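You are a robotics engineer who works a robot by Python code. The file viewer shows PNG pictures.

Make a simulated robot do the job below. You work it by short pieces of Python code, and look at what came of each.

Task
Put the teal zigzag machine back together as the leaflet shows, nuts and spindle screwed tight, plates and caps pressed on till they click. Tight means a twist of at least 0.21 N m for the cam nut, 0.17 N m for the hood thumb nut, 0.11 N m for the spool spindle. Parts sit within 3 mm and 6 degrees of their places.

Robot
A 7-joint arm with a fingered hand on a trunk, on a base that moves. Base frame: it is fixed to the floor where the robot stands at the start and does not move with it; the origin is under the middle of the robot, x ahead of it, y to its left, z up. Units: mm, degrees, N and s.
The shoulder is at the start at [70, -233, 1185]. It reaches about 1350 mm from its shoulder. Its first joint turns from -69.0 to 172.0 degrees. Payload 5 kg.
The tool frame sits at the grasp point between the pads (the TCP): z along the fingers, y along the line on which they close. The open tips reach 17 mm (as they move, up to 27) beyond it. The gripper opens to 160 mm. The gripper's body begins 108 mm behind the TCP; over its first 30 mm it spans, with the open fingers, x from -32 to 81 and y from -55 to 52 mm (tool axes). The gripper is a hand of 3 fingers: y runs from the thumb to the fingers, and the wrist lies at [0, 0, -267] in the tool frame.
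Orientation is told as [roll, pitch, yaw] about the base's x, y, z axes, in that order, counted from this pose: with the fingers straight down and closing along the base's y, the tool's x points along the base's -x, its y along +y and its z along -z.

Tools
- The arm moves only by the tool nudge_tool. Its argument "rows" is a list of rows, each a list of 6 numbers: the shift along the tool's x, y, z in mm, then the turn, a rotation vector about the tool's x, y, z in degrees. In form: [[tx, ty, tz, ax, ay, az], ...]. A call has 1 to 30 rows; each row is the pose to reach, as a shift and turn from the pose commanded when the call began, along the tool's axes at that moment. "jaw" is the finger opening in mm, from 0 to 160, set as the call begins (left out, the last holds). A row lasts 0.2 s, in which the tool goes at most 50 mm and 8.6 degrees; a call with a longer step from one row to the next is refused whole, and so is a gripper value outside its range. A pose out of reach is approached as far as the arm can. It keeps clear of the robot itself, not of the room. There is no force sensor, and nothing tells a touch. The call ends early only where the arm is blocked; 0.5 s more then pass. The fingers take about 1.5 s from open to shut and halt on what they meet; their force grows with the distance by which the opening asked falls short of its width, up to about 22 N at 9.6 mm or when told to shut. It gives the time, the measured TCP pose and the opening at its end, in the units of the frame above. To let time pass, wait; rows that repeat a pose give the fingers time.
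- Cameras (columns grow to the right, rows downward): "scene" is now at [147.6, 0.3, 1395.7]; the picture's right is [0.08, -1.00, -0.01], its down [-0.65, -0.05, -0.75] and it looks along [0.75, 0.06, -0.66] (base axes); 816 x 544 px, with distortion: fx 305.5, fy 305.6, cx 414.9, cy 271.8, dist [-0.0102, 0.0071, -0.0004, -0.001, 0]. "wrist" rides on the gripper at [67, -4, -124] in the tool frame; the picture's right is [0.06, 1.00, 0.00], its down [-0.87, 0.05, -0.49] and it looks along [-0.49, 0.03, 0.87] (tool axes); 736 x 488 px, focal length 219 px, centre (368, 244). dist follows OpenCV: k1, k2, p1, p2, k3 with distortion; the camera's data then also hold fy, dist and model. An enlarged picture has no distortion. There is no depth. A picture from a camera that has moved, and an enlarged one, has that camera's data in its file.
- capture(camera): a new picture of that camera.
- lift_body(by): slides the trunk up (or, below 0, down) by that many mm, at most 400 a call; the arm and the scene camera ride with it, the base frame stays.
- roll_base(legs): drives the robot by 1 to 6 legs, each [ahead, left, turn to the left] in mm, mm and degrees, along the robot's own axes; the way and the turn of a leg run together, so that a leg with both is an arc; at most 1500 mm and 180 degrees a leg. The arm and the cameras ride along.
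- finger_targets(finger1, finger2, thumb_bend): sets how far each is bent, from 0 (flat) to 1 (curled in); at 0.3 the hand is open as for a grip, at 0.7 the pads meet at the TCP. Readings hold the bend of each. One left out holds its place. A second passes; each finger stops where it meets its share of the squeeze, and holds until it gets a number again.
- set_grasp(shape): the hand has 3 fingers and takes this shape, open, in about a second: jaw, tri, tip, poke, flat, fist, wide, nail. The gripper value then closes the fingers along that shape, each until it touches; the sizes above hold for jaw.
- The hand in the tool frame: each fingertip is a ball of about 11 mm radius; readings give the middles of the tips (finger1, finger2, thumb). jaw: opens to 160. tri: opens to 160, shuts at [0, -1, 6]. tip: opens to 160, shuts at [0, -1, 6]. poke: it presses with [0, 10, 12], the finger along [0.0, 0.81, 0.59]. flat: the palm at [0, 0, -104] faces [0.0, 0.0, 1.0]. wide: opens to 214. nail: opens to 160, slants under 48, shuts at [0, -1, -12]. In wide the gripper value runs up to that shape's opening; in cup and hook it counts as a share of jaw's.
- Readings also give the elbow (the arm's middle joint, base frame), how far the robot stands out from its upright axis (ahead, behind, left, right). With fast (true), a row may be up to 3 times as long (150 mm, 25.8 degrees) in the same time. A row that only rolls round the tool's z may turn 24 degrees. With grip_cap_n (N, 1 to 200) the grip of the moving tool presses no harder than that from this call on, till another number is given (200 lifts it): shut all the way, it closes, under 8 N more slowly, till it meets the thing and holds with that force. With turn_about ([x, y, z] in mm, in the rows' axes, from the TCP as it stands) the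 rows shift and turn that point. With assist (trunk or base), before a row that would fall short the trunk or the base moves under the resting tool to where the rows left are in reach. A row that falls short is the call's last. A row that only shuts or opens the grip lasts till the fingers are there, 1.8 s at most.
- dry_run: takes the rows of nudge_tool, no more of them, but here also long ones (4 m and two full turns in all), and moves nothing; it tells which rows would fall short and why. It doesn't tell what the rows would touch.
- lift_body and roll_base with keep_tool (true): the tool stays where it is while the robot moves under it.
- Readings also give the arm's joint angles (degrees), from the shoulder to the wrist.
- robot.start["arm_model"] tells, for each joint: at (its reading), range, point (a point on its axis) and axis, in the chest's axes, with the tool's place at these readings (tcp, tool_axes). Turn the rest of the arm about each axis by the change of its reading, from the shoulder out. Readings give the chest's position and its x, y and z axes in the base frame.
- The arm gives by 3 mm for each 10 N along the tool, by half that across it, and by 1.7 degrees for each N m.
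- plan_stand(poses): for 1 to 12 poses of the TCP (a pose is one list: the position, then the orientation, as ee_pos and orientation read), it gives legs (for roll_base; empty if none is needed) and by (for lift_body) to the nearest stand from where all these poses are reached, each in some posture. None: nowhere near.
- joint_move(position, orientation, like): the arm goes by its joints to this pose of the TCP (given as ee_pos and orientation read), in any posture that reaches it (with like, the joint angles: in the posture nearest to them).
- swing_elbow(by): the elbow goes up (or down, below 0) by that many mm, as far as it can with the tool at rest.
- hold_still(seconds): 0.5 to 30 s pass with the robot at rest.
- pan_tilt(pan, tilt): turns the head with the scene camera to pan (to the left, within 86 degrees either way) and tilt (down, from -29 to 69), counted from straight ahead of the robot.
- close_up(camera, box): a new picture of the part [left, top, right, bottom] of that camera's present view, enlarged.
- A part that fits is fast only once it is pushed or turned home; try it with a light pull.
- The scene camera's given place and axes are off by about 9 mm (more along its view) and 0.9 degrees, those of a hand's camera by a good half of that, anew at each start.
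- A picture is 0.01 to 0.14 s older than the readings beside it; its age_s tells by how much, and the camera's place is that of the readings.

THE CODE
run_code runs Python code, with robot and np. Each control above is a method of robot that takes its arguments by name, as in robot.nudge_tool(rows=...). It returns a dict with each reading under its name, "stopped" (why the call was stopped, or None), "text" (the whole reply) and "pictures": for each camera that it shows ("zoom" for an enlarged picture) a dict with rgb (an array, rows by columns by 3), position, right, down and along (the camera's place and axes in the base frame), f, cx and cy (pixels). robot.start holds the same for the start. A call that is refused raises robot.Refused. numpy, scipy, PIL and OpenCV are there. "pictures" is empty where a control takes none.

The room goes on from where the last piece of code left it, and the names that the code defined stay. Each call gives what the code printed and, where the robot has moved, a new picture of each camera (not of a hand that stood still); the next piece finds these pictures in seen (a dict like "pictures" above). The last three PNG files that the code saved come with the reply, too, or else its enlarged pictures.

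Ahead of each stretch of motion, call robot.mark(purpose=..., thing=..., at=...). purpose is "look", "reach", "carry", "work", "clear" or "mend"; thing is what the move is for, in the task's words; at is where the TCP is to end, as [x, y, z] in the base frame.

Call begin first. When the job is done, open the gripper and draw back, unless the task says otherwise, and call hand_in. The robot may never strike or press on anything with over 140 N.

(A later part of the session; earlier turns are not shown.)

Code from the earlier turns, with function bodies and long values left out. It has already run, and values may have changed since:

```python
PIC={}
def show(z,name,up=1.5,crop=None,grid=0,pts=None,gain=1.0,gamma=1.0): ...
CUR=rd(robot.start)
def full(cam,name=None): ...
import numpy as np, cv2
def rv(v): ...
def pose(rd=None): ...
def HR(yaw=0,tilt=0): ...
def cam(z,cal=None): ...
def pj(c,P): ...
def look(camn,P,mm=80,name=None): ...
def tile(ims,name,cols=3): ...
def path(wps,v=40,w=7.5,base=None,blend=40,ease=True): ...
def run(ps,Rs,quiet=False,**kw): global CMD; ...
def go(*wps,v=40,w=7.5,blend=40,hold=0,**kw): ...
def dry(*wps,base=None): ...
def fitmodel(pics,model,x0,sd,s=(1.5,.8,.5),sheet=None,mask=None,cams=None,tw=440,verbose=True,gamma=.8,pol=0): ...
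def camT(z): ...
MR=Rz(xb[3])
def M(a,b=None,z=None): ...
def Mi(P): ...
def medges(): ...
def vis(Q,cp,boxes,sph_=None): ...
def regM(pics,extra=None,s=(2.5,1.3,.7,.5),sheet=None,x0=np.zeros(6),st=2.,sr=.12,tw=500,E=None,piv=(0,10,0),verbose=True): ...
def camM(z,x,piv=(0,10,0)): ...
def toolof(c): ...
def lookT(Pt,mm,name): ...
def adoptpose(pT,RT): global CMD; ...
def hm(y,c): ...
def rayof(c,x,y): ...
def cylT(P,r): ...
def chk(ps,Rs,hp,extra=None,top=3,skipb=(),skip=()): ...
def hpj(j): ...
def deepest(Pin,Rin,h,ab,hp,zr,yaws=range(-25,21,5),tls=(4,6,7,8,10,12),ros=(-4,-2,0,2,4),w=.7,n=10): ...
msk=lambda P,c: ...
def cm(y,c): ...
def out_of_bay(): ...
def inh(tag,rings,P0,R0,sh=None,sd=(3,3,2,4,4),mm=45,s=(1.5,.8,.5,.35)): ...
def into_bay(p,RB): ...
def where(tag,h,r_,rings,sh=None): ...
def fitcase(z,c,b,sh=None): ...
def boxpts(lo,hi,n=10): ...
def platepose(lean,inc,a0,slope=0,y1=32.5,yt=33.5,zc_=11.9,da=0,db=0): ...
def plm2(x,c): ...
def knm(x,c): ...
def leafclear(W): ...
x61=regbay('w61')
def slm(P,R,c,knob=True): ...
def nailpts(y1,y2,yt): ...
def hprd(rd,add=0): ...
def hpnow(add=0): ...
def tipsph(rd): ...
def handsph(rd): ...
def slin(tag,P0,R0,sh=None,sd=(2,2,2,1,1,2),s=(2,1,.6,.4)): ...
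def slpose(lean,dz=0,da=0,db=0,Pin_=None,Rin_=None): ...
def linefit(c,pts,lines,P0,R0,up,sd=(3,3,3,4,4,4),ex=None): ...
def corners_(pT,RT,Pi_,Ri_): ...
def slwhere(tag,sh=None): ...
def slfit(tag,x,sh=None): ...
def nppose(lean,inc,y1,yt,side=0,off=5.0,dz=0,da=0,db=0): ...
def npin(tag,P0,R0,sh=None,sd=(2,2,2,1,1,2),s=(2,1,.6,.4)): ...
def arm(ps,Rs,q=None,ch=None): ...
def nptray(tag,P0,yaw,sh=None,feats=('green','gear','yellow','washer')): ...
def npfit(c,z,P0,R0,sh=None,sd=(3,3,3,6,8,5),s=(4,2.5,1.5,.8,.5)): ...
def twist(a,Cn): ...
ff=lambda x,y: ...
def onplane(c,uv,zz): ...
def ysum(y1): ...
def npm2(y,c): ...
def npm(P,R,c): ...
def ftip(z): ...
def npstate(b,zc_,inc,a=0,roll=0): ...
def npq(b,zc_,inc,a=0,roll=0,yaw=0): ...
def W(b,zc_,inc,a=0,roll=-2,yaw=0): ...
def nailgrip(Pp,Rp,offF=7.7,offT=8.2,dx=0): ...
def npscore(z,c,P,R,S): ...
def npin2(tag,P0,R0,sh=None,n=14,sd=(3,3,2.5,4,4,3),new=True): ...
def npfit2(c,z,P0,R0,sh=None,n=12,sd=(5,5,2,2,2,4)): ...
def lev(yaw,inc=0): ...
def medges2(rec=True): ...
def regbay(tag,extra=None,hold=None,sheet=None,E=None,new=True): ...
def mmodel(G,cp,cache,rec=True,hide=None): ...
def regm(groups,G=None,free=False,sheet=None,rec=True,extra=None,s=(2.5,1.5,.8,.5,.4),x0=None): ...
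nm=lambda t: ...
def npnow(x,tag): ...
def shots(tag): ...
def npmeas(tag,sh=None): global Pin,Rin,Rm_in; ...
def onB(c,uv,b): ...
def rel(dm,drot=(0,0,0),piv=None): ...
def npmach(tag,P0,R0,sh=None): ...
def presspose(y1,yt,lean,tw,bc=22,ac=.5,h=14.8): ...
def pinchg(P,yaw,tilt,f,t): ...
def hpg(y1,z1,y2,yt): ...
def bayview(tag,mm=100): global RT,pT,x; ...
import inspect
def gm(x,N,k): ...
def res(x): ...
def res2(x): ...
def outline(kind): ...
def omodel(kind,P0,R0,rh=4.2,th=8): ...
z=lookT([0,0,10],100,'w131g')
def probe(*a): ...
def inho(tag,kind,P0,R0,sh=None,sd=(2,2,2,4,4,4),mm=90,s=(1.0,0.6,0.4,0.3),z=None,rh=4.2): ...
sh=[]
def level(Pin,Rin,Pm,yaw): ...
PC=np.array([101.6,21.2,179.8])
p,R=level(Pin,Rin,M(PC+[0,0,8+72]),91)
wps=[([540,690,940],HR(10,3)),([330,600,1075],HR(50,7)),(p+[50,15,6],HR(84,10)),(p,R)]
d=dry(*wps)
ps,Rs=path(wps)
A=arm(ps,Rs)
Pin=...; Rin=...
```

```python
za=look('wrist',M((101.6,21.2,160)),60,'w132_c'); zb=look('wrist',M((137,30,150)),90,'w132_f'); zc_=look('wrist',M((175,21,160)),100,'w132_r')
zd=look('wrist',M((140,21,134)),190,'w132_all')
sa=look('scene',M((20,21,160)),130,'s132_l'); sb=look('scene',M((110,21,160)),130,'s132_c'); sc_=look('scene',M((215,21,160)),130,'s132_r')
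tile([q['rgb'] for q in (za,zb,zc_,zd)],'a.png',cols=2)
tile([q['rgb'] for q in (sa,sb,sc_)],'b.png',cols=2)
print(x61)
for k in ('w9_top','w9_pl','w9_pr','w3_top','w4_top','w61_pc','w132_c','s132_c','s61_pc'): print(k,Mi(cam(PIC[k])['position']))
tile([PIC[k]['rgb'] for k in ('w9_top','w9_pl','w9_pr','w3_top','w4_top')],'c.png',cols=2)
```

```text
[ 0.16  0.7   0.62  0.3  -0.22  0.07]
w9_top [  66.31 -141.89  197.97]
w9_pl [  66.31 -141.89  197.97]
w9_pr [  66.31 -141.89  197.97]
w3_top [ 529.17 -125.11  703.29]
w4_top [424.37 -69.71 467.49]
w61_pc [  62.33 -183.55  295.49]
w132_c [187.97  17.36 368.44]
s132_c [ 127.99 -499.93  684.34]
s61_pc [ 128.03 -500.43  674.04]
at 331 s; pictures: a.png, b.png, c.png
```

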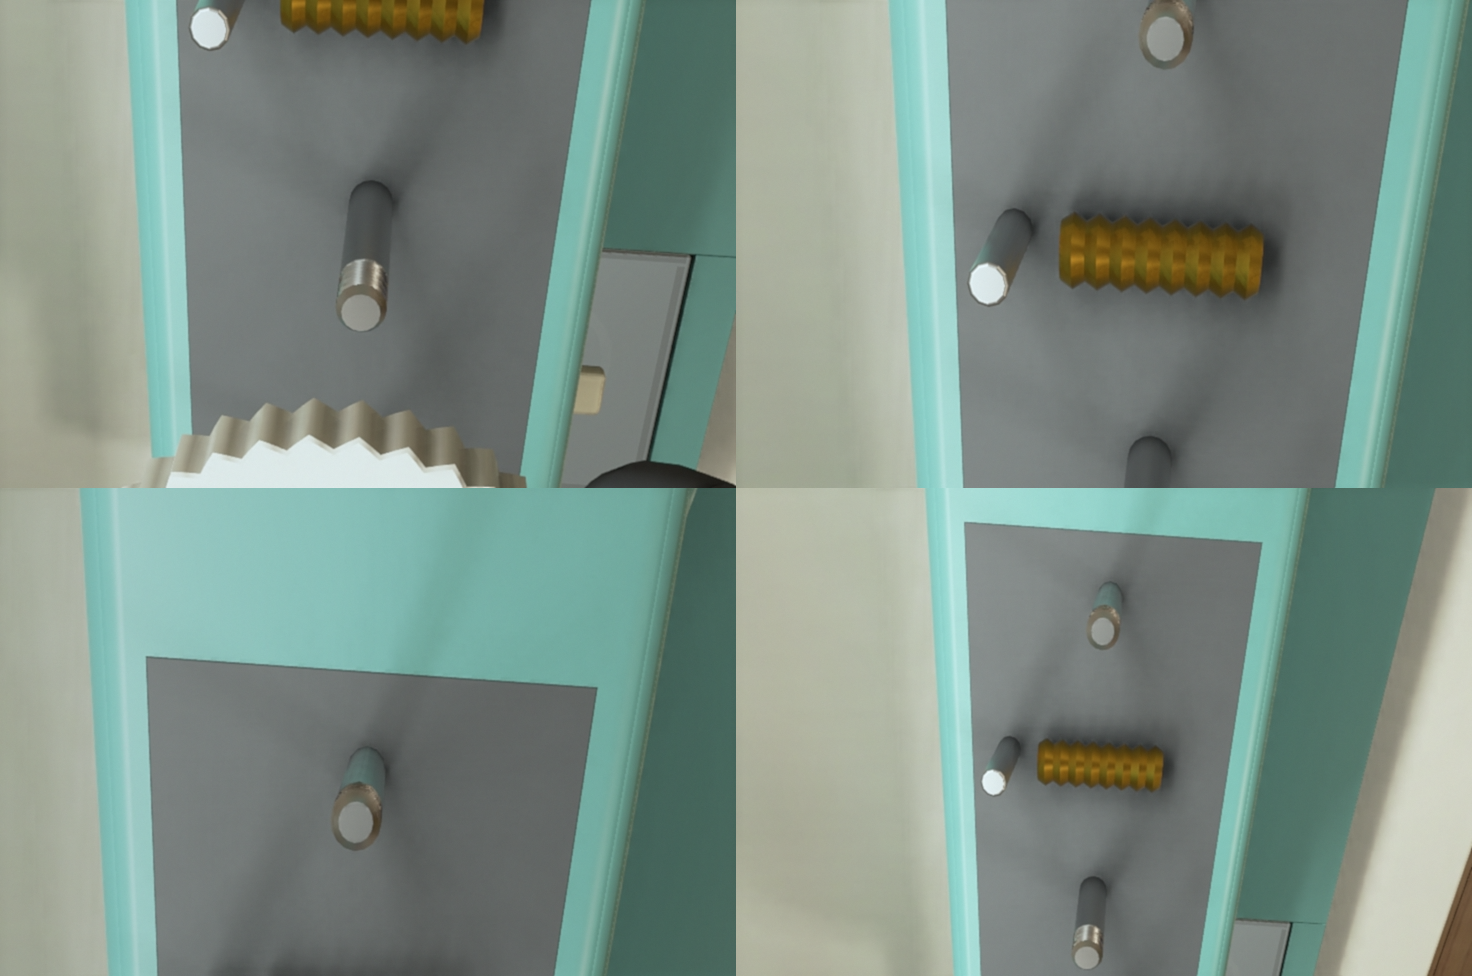

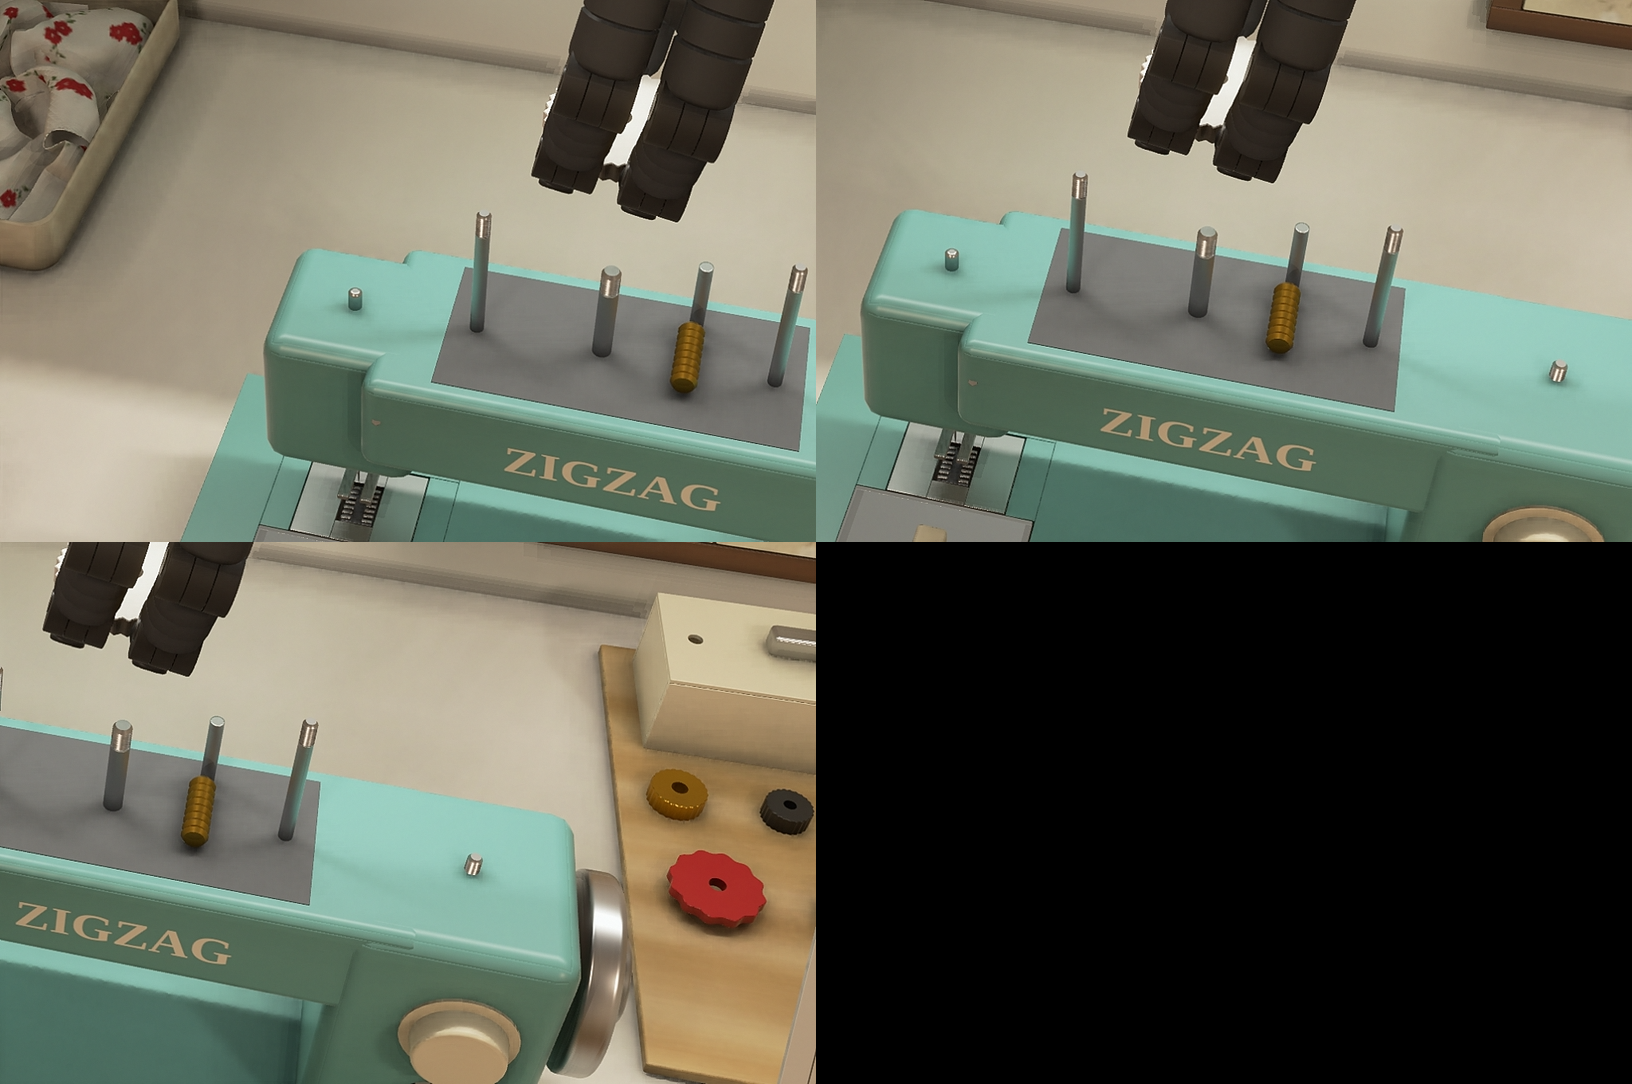

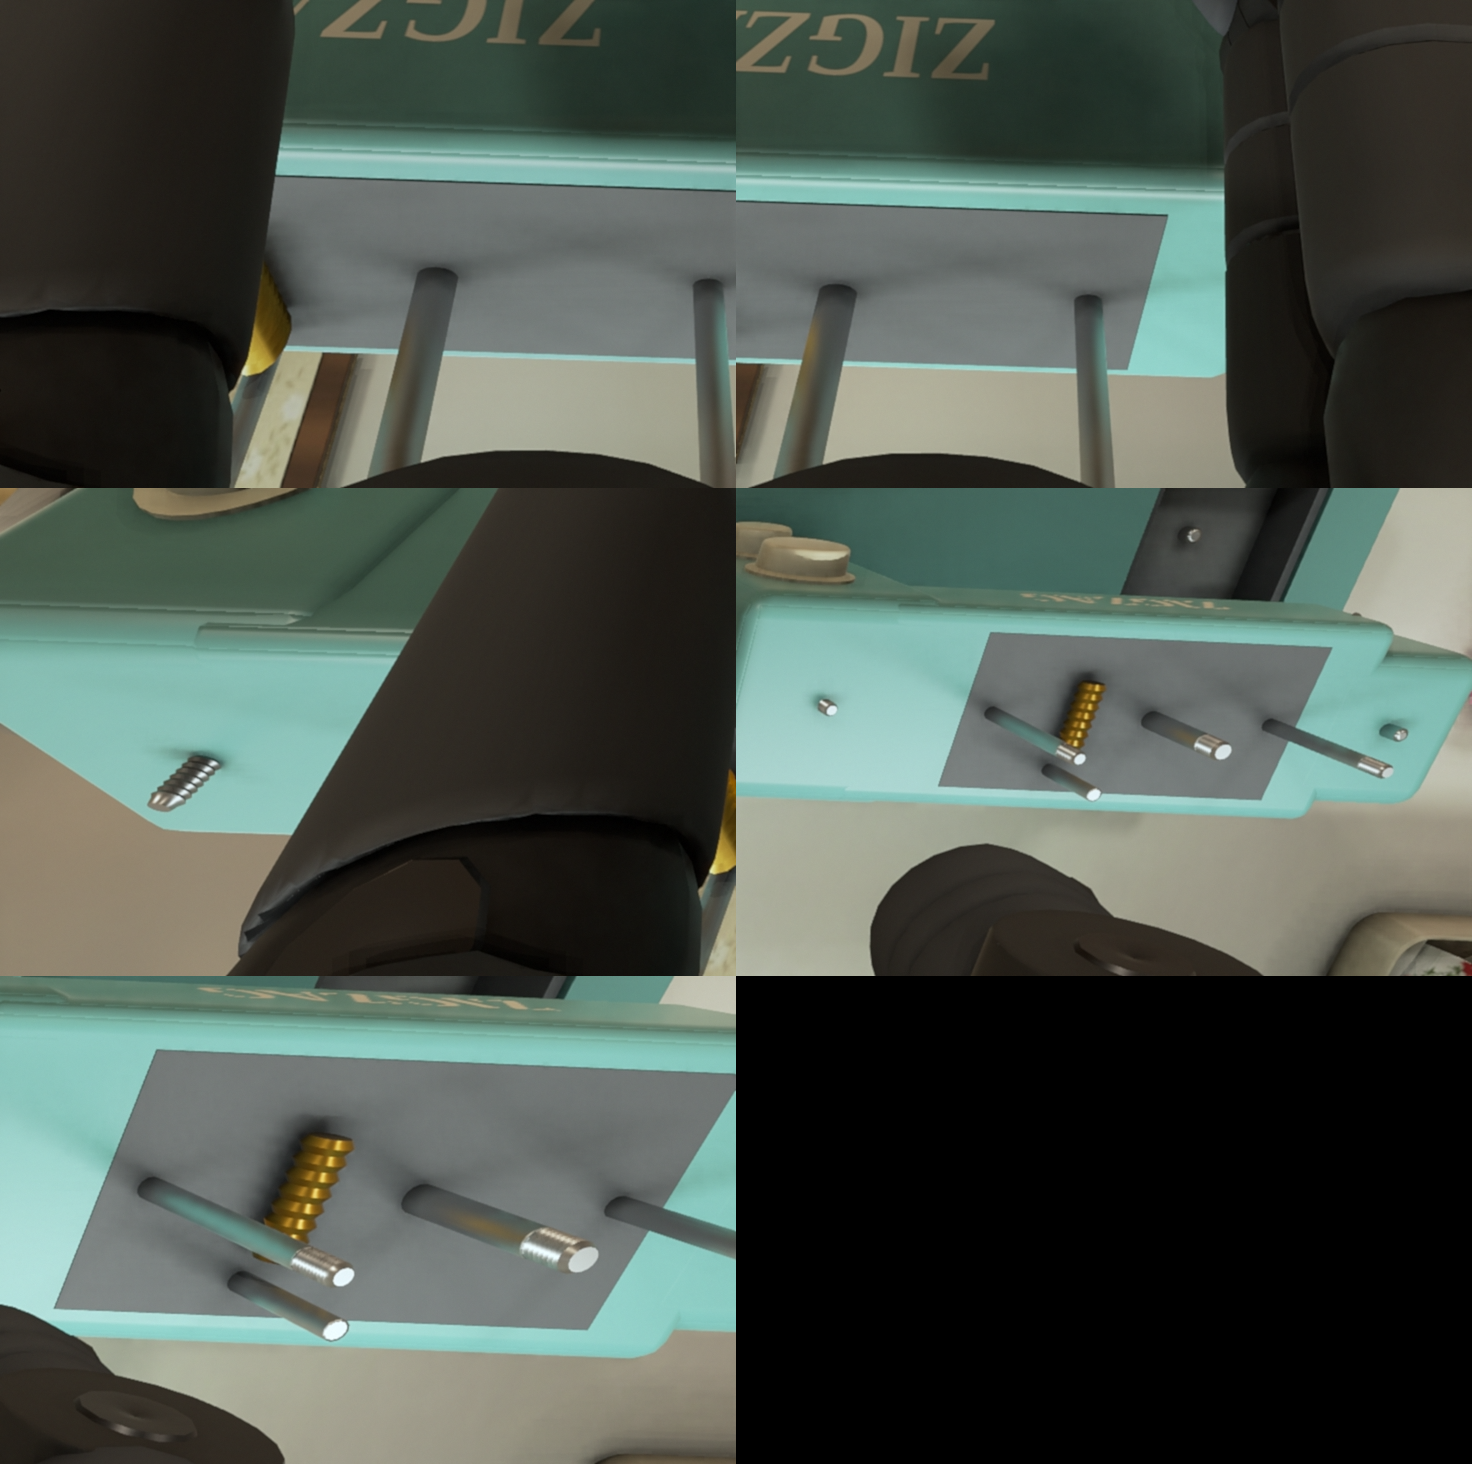

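```python
def onM(c,uv,zm): return Mi(onplane(c,np.array(uv,float),821.4+zm))
c61=lambda k: camM(PIC[k],x61)
print(onM(cam(zd),(228,34),134),onM(cam(zd),(526,55),134))
for uv in ((716,7),(701,232),(19,240)): print(onM(c61('w61_pc'),uv,134))
print('studL base',onM(c61('w61_sl'),(311,222),134),'top',onM(c61('w61_sl'),(320,261),144))
c4=cam(PIC['w3_top']); print('studR',onM(c4,(95,221),144),onM(c4,(667,247),144), onM(c4,(487,263),180))
c9=cam(PIC['w9_pr']); print('studR9',onM(c9,(205,274),134),onM(c9,(160,319),144))
cs=cam(sc_); print('scene studR',onM(cs,(475,315),144), 'C',onM(cs,(123,183),180))
```

```text
[180.65  55.38 134.04] [180.5  -12.42 134.04]
[ 38.1  -12.41 134.04]
[ 37.92  55.39 134.04]
[183.4   54.95 134.04]
studL base [ -2.22  20.98 134.04] top [ -1.47  19.74 144.04]
studR [245.02  20.19 144.04] [ -2.26  20.34 144.04] [100.67  20.72 180.04]
studR9 [248.09  25.22 134.04] [240.8   18.7  144.04]
scene studR [244.21  19.12 144.04] C [101.93  20.95 180.04]
at 331 s; pictures: none, as the robot has not moved
```

```python
TG=dict(pa0=38.0,pa1=183.2,pb0=-12.4,pb1=55.3,zp=134.3,
 La=49.7,Lb=21.2,Lz=198.8,Lr=3.0,Lt=2.0, Ca=101.6,Cb=21.2,Cz=179.8,Cr=3.95,Ct=2.9,
 Ra=171.4,Rb=21.2,Rz=199.0,Rr=3.0,Rt=2.0, Fa=137.7,Fb=45.4,Fz=168.,Fr=3.0,Ft=2.6,
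 Sa=-2.2,Sb=21.0,Sz=142.5,Sr=3.0,St=1.8, Ta=245.,Tb=21.0,Tz=143.,Tr=3.0,Tt=2.0)
def topedges(G,cp,use='pLCRFST',n=24):
    """edge points and tangents (machine frame) of the machine's top seen from cp; also a label per point"""
    out=[];lab=[]
    if 'p' in use:
        q=np.array([[G['pa0'],G['pb0']],[G['pa1'],G['pb0']],[G['pa1'],G['pb1']],[G['pa0'],G['pb1']]])
        for i in range(4):
            A,B=q[i],q[(i+1)%4]; k=60 if i%2==0 else 34; t=(np.arange(k)+.5)/k
            P=np.c_[A+(B-A)*t[:,None],np.full(k,G['zp']-0.1)]; d=np.r_[(B-A)/np.linalg.norm(B-A),0]
            out.append((P,np.tile(d,(k,1)))); lab+=['p']*k
    for k in 'LCRFST':
        if k not in use: continue
        a,b,zt,r,rt=[G[k+s_] for s_ in 'abzrt']
        d=np.array([cp[0]-a,cp[1]-b]); D=np.linalg.norm(d); d/=D; pr=np.array([-d[1],d[0]])
        z1=zt-14 if k in 'LCR' else zt-2
        if k!='T':
            zz=np.linspace(G['zp']+1.5,z1,n if k in 'LCRF' else 6)
            for sg in (1,-1):
                e=np.array([a,b])+r*(sg*pr*np.sqrt(max(1-(r/D)**2,0))+d*min(r/D,1))
                out.append((np.c_[np.tile(e,(len(zz),1)),zz],np.tile([0,0,1.],(len(zz),1)))); lab+=[k]*len(zz)
        t=np.linspace(0,2*np.pi,24,endpoint=False)
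        out.append((np.c_[a+rt*np.cos(t),b+rt*np.sin(t),0*t+zt],np.c_[-np.sin(t),np.cos(t),0*t])); lab+=[k+'t']*24
        if k!='T':
            t=np.arctan2(d[1],d[0])+np.linspace(-1.2,1.2,9)
            out.append((np.c_[a+r*np.cos(t),b+r*np.sin(t),0*t+(G['zp'] if k!='S' else G['zp']-0.3)],np.c_[-np.sin(t),np.cos(t),0*t])); lab+=[k+'b']*9
    return np.vstack([o[0] for o in out]),np.vstack([o[1] for o in out]),np.array(lab)
def cylhide(P,cp,cyls,lab=None):
    """False where the line of sight passes through a vertical cylinder (a,b,z0,z1,r,key)"""
    ok=np.ones(len(P),bool); t=np.linspace(0.002,0.6,300)
    Q=P[:,None]+(cp-P)[:,None]*t[None,:,None]
    for a,b,z0,z1,r,key in cyls:
        h=((Q[...,0]-a)**2+(Q[...,1]-b)**2<r*r)&(Q[...,2]>z0)&(Q[...,2]<z1)
        h=h.any(1)
        if lab is not None and key: h&=~np.char.startswith(lab,key)
        ok&=~h
    return ok
def topcyls(G): return [(G[k+'a'],G[k+'b'],G['zp'],G[k+'z']+0.5,G[k+'r']+0.8,k) for k in 'LCRFST']+[(136.5,b_,134,148,7,None) for b_ in np.arange(8,38,3.)]
def fittop(groups,G,free=(),extra=None,use='pLCRFST',sheet=None,s=(2.0,1.2,0.7,0.45),x0=None,sr=0.15,st=2.0,piv=(110,21,160),held=None,tw=480):
    """groups: list of (picture names, prior camera function or None); returns G and one machine-frame correction for each group"""
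    pics=[];cams=[];piv=np.array(piv,float)
    for gi,(names,cf) in enumerate(groups):
        for nm_ in names:
            z=PIC[nm_]; c=dict(cf(z) if cf else cam(z)); c['gi']=gi; cp=Mi(c['position']); c['cp']=cp
            P,Tn,lab=topedges(G,cp,use); ok=cylhide(P,cp,topcyls(G)+(extra or []),lab)
            uv=pj(c,M(P)); h,w=z['rgb'].shape[:2]; ok&=(uv[:,0]>8)&(uv[:,0]<w-8)&(uv[:,1]>8)&(uv[:,1]<h-8)
            if 'rd' in z and z['rd'] is not None and 'fingertips' in z['rd']:
                S=tipsph(z['rd']).copy(); S[:,3]+=2
                if held is not None and gi in held: S=np.vstack([S,held[gi]])
                p_,R_=pose(z['rd']); S[:,:3]=p_+S[:,:3]@R_.T
                ok&=vis(M(P),c['position'],{},S)
            c['ok']=ok
            if ok.sum()>5: pics.append(z); cams.append(c)
    ng=len(groups)
    def model(x,c):
        g=dict(G)
        for i,k in enumerate(free): g[k]=G[k]+x[6*ng+i]
        P,Tn,lab=topedges(g,c['cp'],use); P=P[c['ok']];Tn=Tn[c['ok']]
        y=x[6*c['gi']:6*c['gi']+6]; Rr=rv(y[3:])
        return [np.array([M(piv+(P-piv)@Rr.T+y[:3]),Tn@Rr.T@MR.T])]
    sts=st if np.ndim(st) else [st]*ng; srs=sr if np.ndim(sr) else [sr]*ng
    sd=np.r_[np.concatenate([[sts[i]]*3+[srs[i]]*3 for i in range(ng)]),[1.0]*len(free)]
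    x=np.zeros(len(sd))
    if x0 is not None: x[:len(x0)]=x0
    x=fitmodel(pics,model,x,sd,s=s,sheet=sheet,cams=cams,tw=tw,verbose=False)
    g=dict(G)
    for i,k in enumerate(free): g[k]=G[k]+x[6*ng+i]
    return g,x[:6*ng].reshape(ng,6)
def camTop(z,y,cf=None,piv=(110,21,160)):
    """camera corrected by a group's correction y"""
    c=dict(cf(z) if cf else cam(z)); piv=np.array(piv,float); Rr=rv(y[3:]); A=MR@Rr.T@MR.T
    c['position']=M(piv+Rr.T@(Mi(c['position'])-piv-y[:3]))
    for k in ('right','down','along'): c[k]=A@np.array(c[k])
    return c
def discsph(Pin,Rin,r,th):
    S=[]
    for rr in np.arange(0,r-3,4.0).tolist()+[r-3]:
        for t in np.linspace(0,2*np.pi,max(1,int(rr*1.6)),endpoint=False):
            S.append(np.r_[Pin+Rin@np.array([rr*np.cos(t),rr*np.sin(t),-th/2]),max(th/2+2.5,5.5)])
    return np.array(S)
print(M(np.array([[1,2,3.],[4,5,6]])))
cf61=lambda z: camM(z,x61)
groups=[(['w61_sl','w61_pl','w61_pc','w61_pr'],cf61),(['w132_c','w132_f','w132_r'],None),(['w4_top'],None),(['w3_top'],None),(['s132_l','s132_c','s132_r'],None)]
sh=[]
g,Y=fittop(groups,TG,free=tuple(TG),sheet=sh,st=[0.5,2,2,2,3],sr=[0.1,0.15,0.15,0.15,0.3],held={1:discsph(Pin,Rin,28,8)})
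print(Y); print({k:round(float(v),2) for k,v in g.items()})
tile(sh,'a.png',cols=4)
```

```text
[[-26.21 462.8  824.36]
 [-23.26 465.85 827.36]]
[[ 0.21  0.05 -0.07  0.07  0.03 -0.01]
 [-2.72  0.42 -0.06  0.26  0.32 -0.09]
 [ 0.42  0.05 -0.19  0.12 -0.01 -0.02]
 [-0.43 -0.3   0.64  0.04  0.05  0.1 ]
 [ 0.2  -1.1   1.15  0.26 -0.07  0.03]]
{'pa0': 37.81, 'pa1': 183.61, 'pb0': -12.94, 'pb1': 55.03, 'zp': 134.29, 'La': 49.81, 'Lb': 21.12, 'Lz': 199.09, 'Lr': 2.9, 'Lt': 1.89, 'Ca': 101.69, 'Cb': 21.09, 'Cz': 180.11, 'Cr': 3.91, 'Ct': 2.95, 'Ra': 171.51, 'Rb': 21.09, 'Rz': 199.13, 'Rr': 2.92, 'Rt': 1.98, 'Fa': 137.63, 'Fb': 45.06, 'Fz': 167.82, 'Fr': 2.9, 'Ft': 2.68, 'Sa': -2.15, 'Sb': 21.25, 'Sz': 142.82, 'Sr': 2.95, 'St': 2.0, 'Ta': 244.4, 'Tb': 21.07, 'Tz': 142.07, 'Tr': 3.0, 'Tt': 1.88}
at 331 s; pictures: a.png
```

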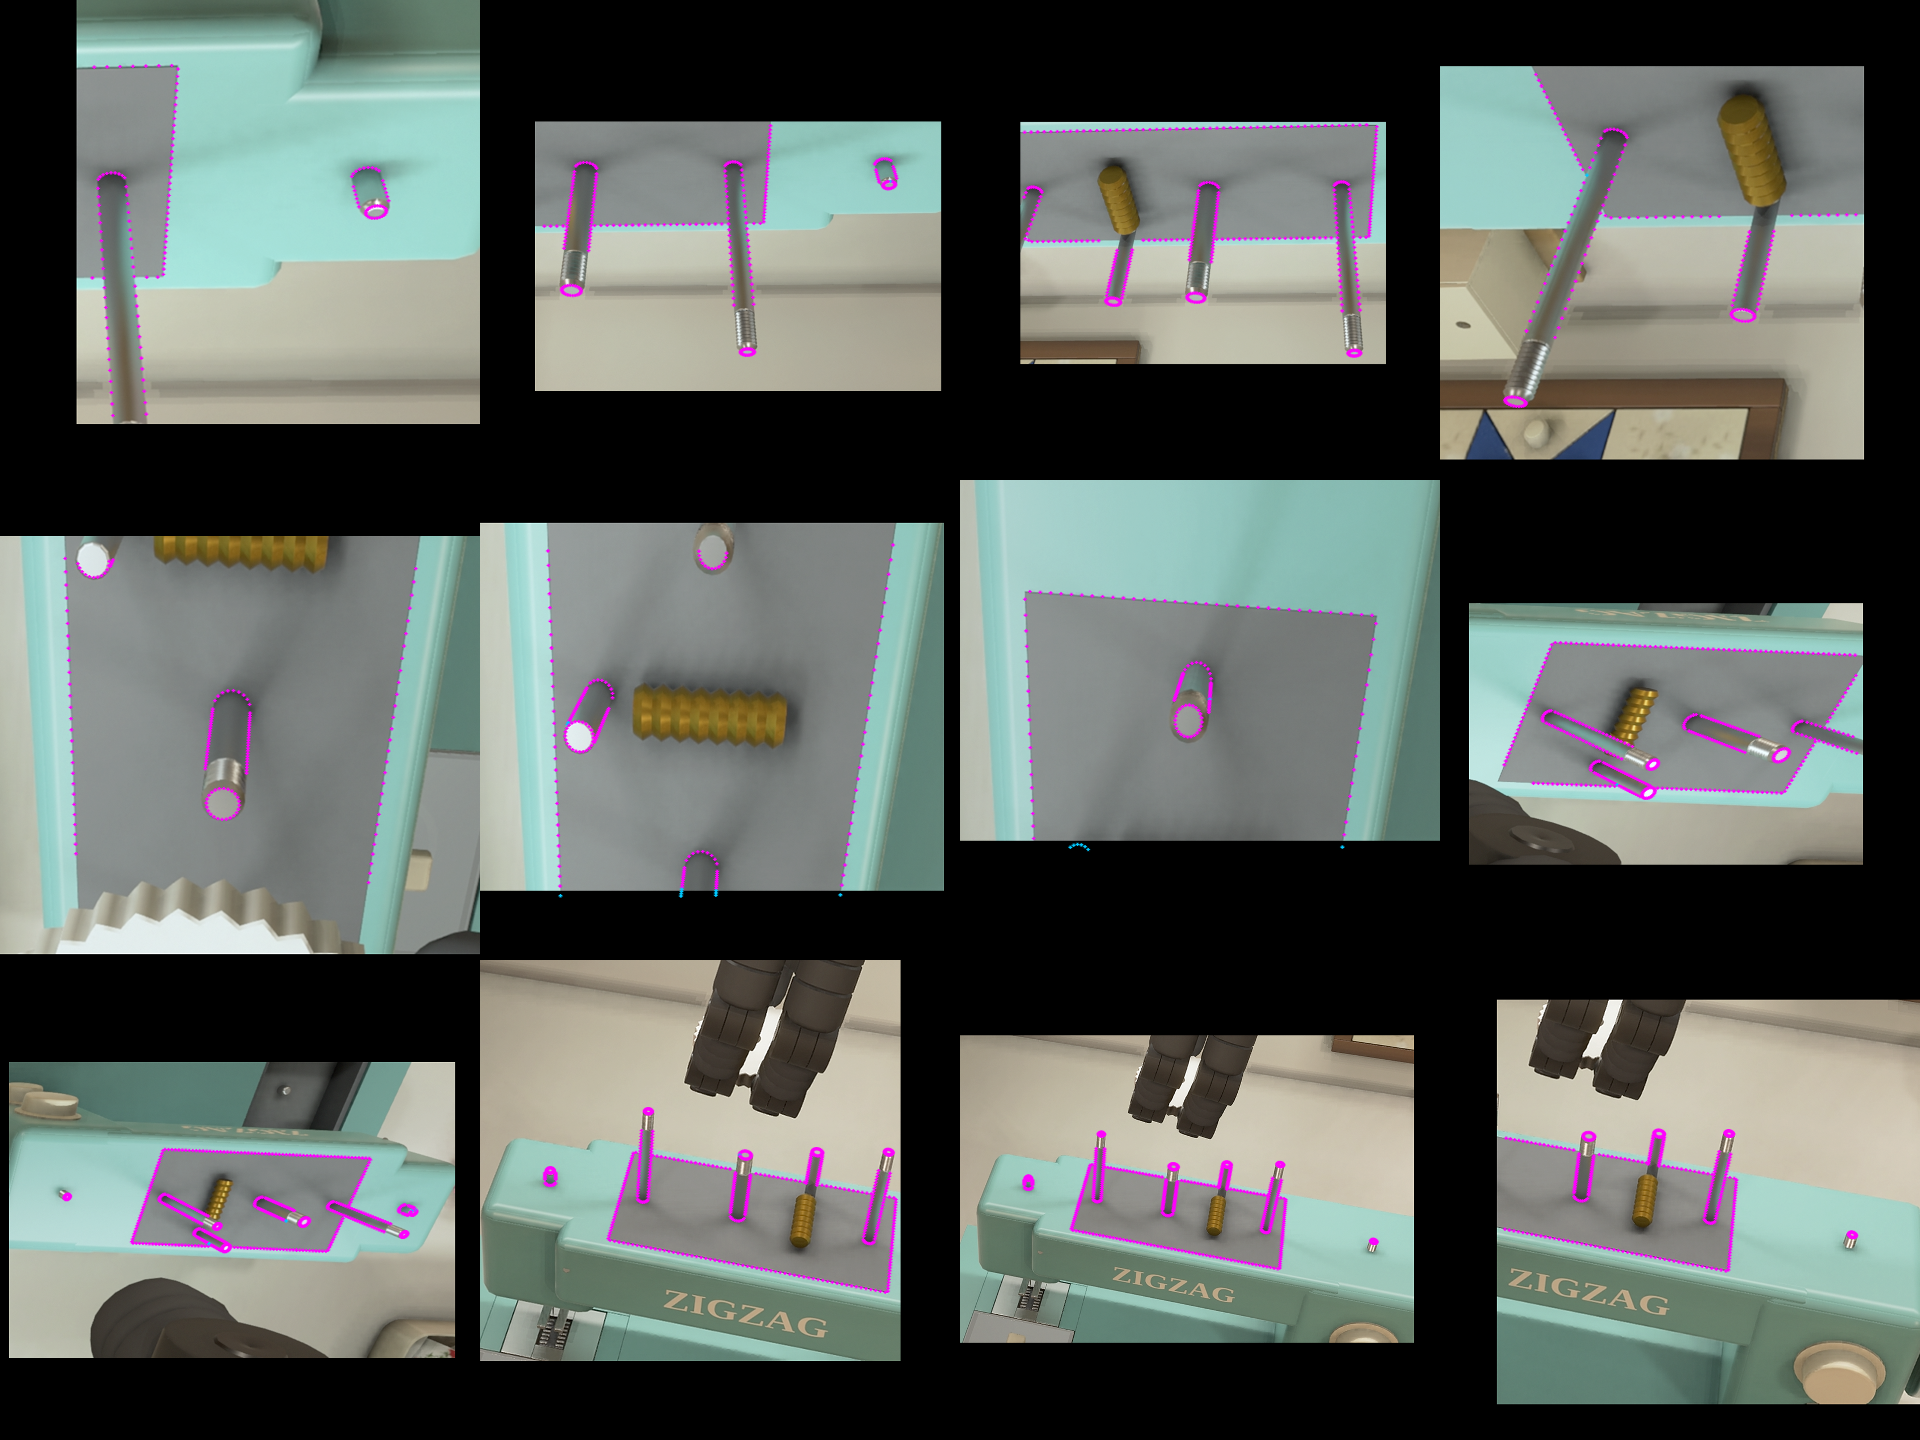

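```python
TG.update({k:float(v) for k,v in g.items()})
PC=np.array([TG['Ca'],TG['Cb'],TG['Cz']])
def stateM(pt,Rt,Pin,Rin,th,tgt=None):
    tgt=PC if tgt is None else tgt
    n=MR.T@Rt@Rin[:,2]; top=Mi(pt+Rt@Pin); bot=top-th*n
    print('part bottom - target',bot-tgt,' top-target',top-tgt,'tilt(a,b)',np.degrees(np.arcsin(n[:2])))
    return top,bot,n
def topview(tag,held=None,extra=None,pts=(((137,30,150),90),((175,21,160),100),((101.6,21.2,150),70)),use='pLCRFST',sheet=None):
    names=[]
    for i,(P,mm) in enumerate(pts):
        look('wrist',M(P),mm,f'{tag}_{i}'); names.append(f'{tag}_{i}')
    g_,Y=fittop([(names,None)],TG,extra=extra,use=use,sheet=sheet,held=None if held is None else {0:held},s=(2.5,1.5,0.8,0.45),sr=0.3,st=2.5)
    c=camTop(PIC[names[0]],Y[0]); pt,Rt=toolof(c); print('reg',Y[0],'tool',Mi(pt))
    return pt,Rt,Y[0]
pt,Rt=toolof(camTop(za,Y[1])); print(Mi(pt)); stateM(pt,Rt,Pin,Rin,8)
adoptpose(pt,Rt)
p,R=level(Pin,Rin,M(PC+[0,0,8+2.5]),91)
r=go((p,R),v=22)
Pin,Rin=inho('w133g','gear',Pin,Rin)
sh=[]; pt,Rt,y=topview('w133',held=discsph(Pin,Rin,28,8),sheet=sh); stateM(pt,Rt,Pin,Rin,8)
tile(sh,'a.png'); show(PIC['w133g'],'b.png',up=1.5)
z=look('scene',M(PC),90,'s133'); show(z,'c.png',up=1.5)
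```

```text
[ 98.    22.01 264.35]
part bottom - target [-3.71  0.08 70.21]  top-target [-3.8   0.08 78.21] tilt(a,b) [-0.66  0.01]
t 331.9 stop None T [  75.23  483.94 1017.5 ] ori [-0.5, -11.4, 122.7] w 48.7 tips [[15.5, 34.0, 6.7], [-15.3, 32.4, 6.3], [0.1, -35.5, 4.7]] q [115.4, 33.1, -112.7, 119.6, -61.1, 12.5, 6.0] elb [ 555.11  418.72 1487.1 ]
  err [ 0.93 -0.54 -0.5 ] [-0.18  0.2   0.07]
in hand [1.06 0.94 5.8 ] normal [-0.2  -0.01 -0.98] tilt [-11.34  -0.69]
reg [-0.24 -0.11 -0.38  0.2   0.13 -0.13] tool [102.77  21.62 195.71]
part bottom - target [ 1.04 -0.4   1.7 ]  top-target [ 1.   -0.36  9.7 ] tilt(a,b) [-0.25  0.3 ]
at 332 s; pictures: scene, wrist, a.png, b.png, c.png
```

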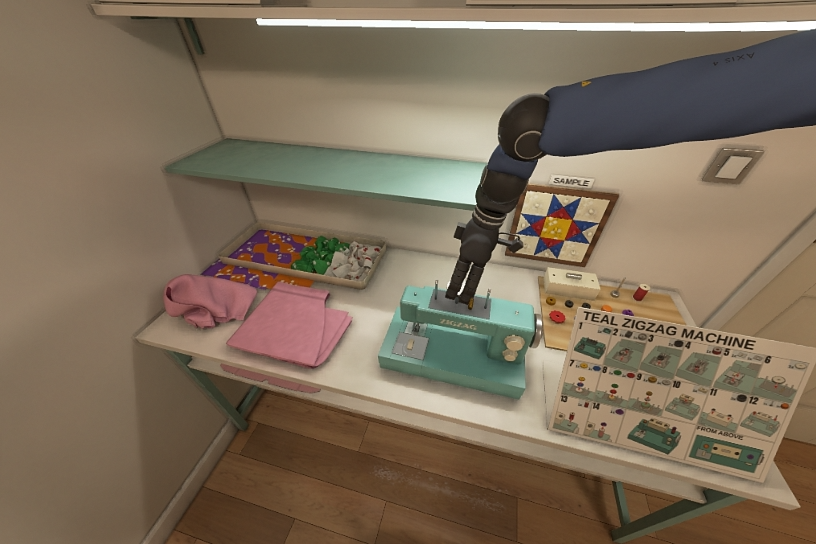

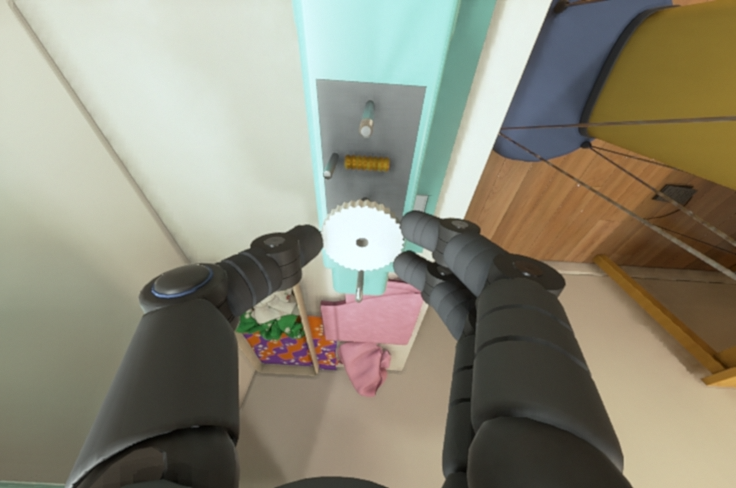

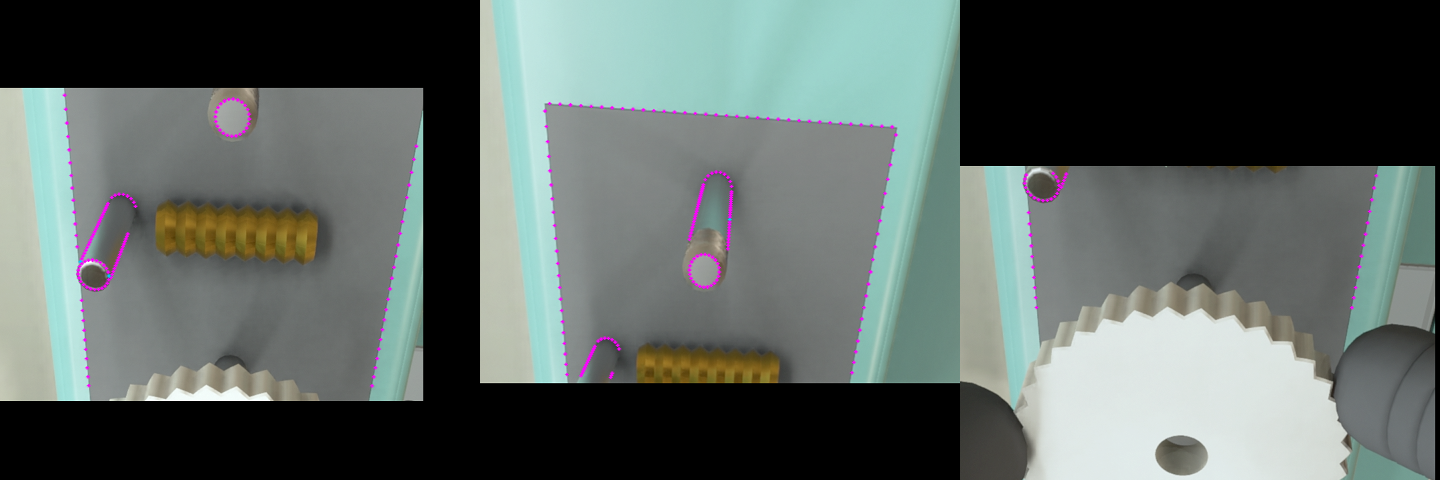

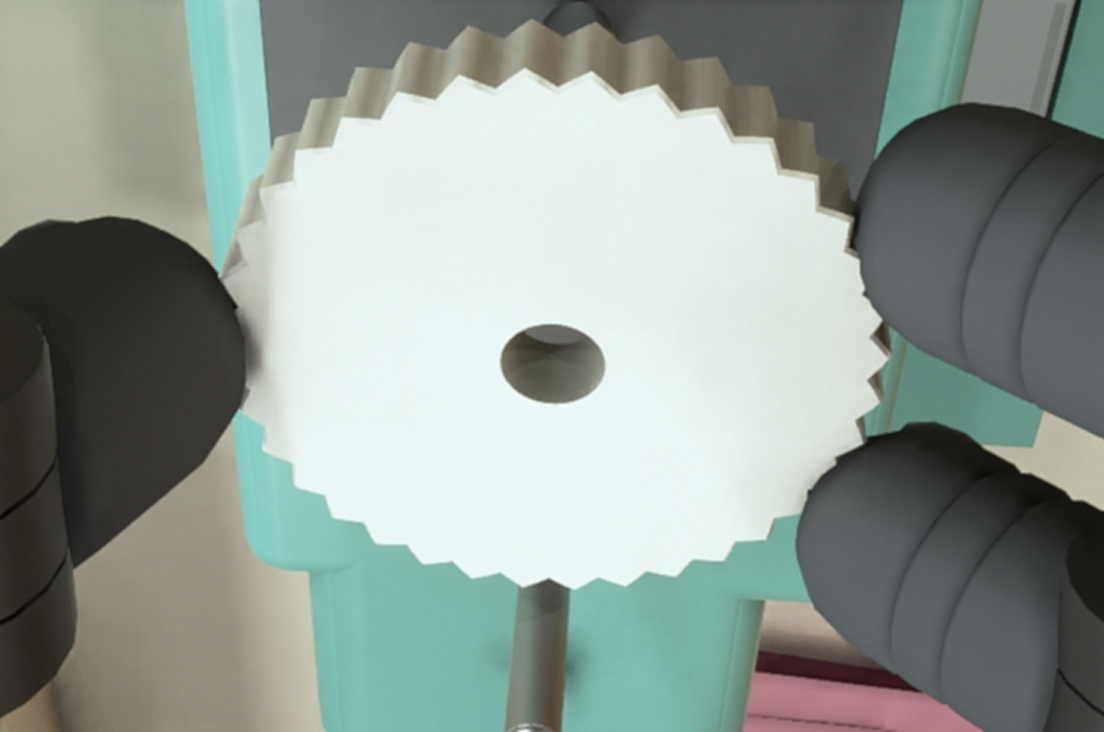

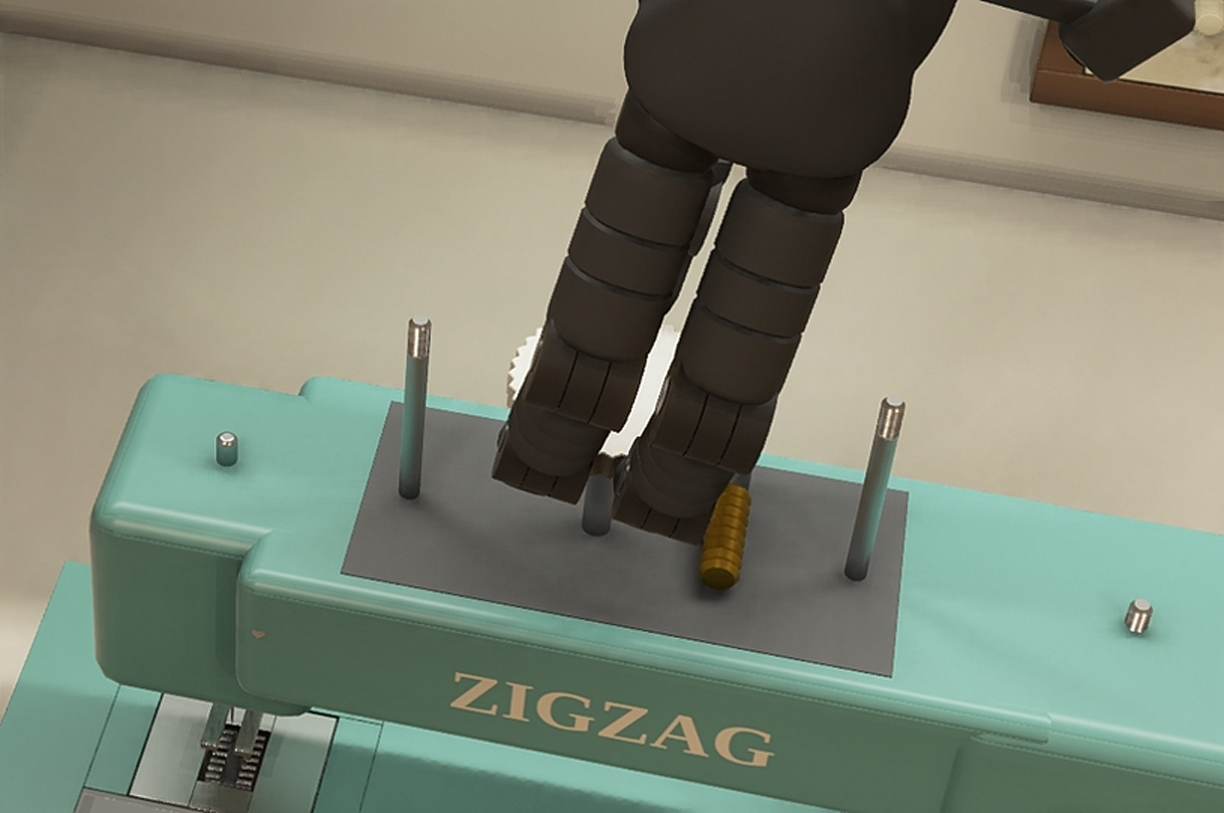

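```python
adoptpose(pt,Rt)
p0,R=level(Pin,Rin,M(PC+[0,0,8+1.5]),91)
p1,R=level(Pin,Rin,M(PC+[0,0,8-6]),91)
ps=[p0,p0]+[p0+(p1-p0)*k/4 for k in range(1,5)]
r=run(ps,[R]*len(ps))
Pin,Rin=inho('w134g','gear',Pin,Rin)
sh=[]; pt,Rt,y=topview('w134',held=discsph(Pin,Rin,28,8),sheet=sh); stateM(pt,Rt,Pin,Rin,8)
show(PIC['w134g'],'b.png',up=1.5)
```

```text
t 333.3 stop None T [  74.44  483.6  1009.6 ] ori [-1.0, -11.3, 122.6] w 48.6 tips [[15.5, 34.0, 6.7], [-15.3, 32.4, 6.3], [0.1, -35.5, 4.7]] q [114.7, 33.1, -112.9, 119.7, -60.8, 11.4, 5.8] elb [ 553.34  420.04 1481.1 ]
  err [ 0.21 -0.89  0.23] [ 0.29 -0.03 -0.13]
in hand [1.09 1.16 5.84] normal [-0.2  -0.01 -0.98] tilt [-11.7   -0.58]
reg [-1.13 -0.36  0.73  0.07  0.16 -0.06] tool [102.23  22.73 187.7 ]
part bottom - target [ 0.53  0.58 -6.36]  top-target [0.47 0.56 1.64] tilt(a,b) [-0.44 -0.19]
at 333 s; pictures: scene, wrist, b.png
```

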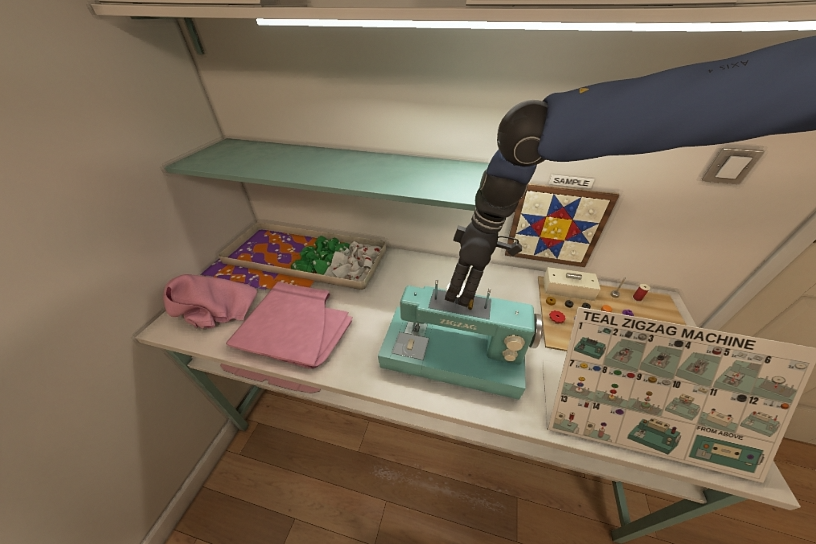

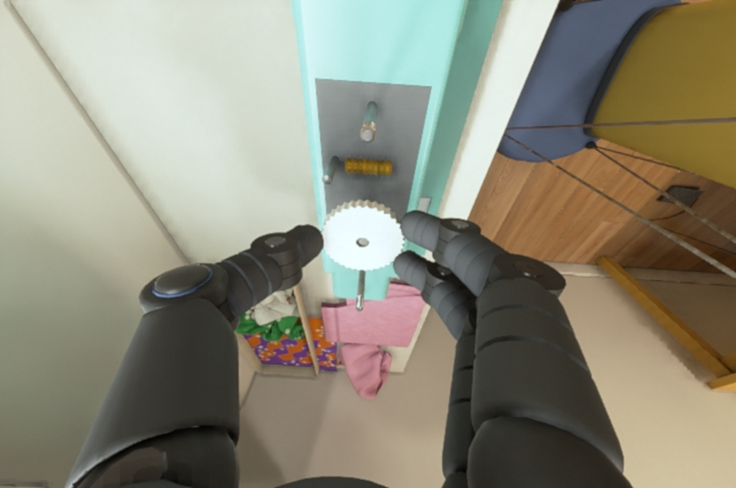

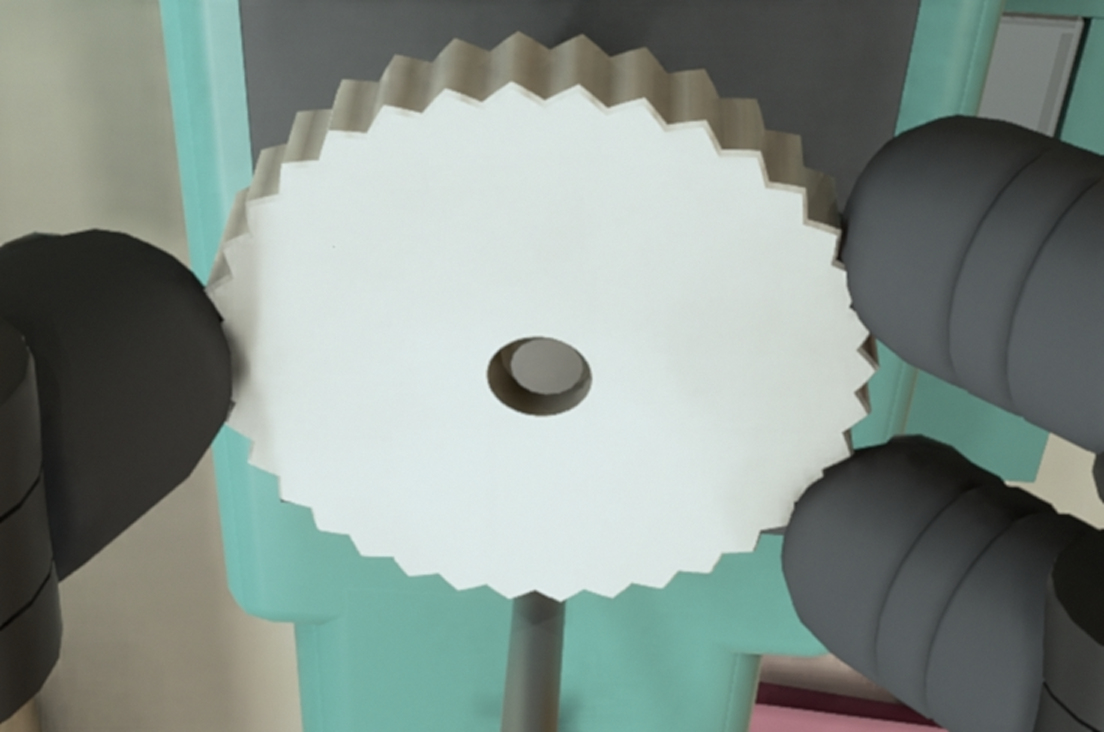

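```python
adoptpose(pt,Rt)
f1=np.array(CUR['fingertips']); off=(f1-Pin)@Rin[:,2]; print('tip offsets',off)
low=min(off[0]-12.2,off[1]-12.2,off[2]-13.7); ztop=TG['zp']-low+1.0; print(low,ztop)
p1,R=level(Pin,Rin,M([PC[0],PC[1],ztop]),91)
pa,_=level(Pin,Rin,M([PC[0],PC[1],PC[2]-1]),91)
r=go((pa,R),(p1,R),v=6,blend=1)
Pin,Rin=inho('w135g','gear',Pin,Rin)
sh=[]; pt,Rt,y=topview('w135',held=discsph(Pin,Rin,28,8),sheet=sh); stateM(pt,Rt,Pin,Rin,8,tgt=np.array([PC[0],PC[1],TG['zp']]))
show(PIC['w135g'],'b.png',up=1.5)
```

```text
tip offsets [-4.1   2.55  1.69]
-16.300691060283825 151.59422081387743
t 335.2 stop None T [ 73.26 483.97 979.7 ] ori [-0.9, -11.9, 122.7] w 48.7 tips [[15.5, 34.0, 6.7], [-15.3, 32.4, 6.3], [0.1, -35.5, 4.7]] q [112.1, 33.2, -113.5, 119.6, -59.6, 8.6, 5.2] elb [ 551.56  425.36 1460.4 ]
  err [-0.98 -0.76  0.8 ] [ 0.3   0.21 -0.02]
in hand [1.65 0.94 5.65] normal [-0.23 -0.01 -0.97] tilt [-13.38  -0.47]
reg [-1.6   1.62  1.21  0.23  0.26 -0.09] tool [101.59  21.66 157.38]
part bottom - target [ 0.59 -0.27  9.21]  top-target [ 0.37 -0.3  17.21] tilt(a,b) [-1.62 -0.21]
at 335 s; pictures: scene, wrist, b.png
```

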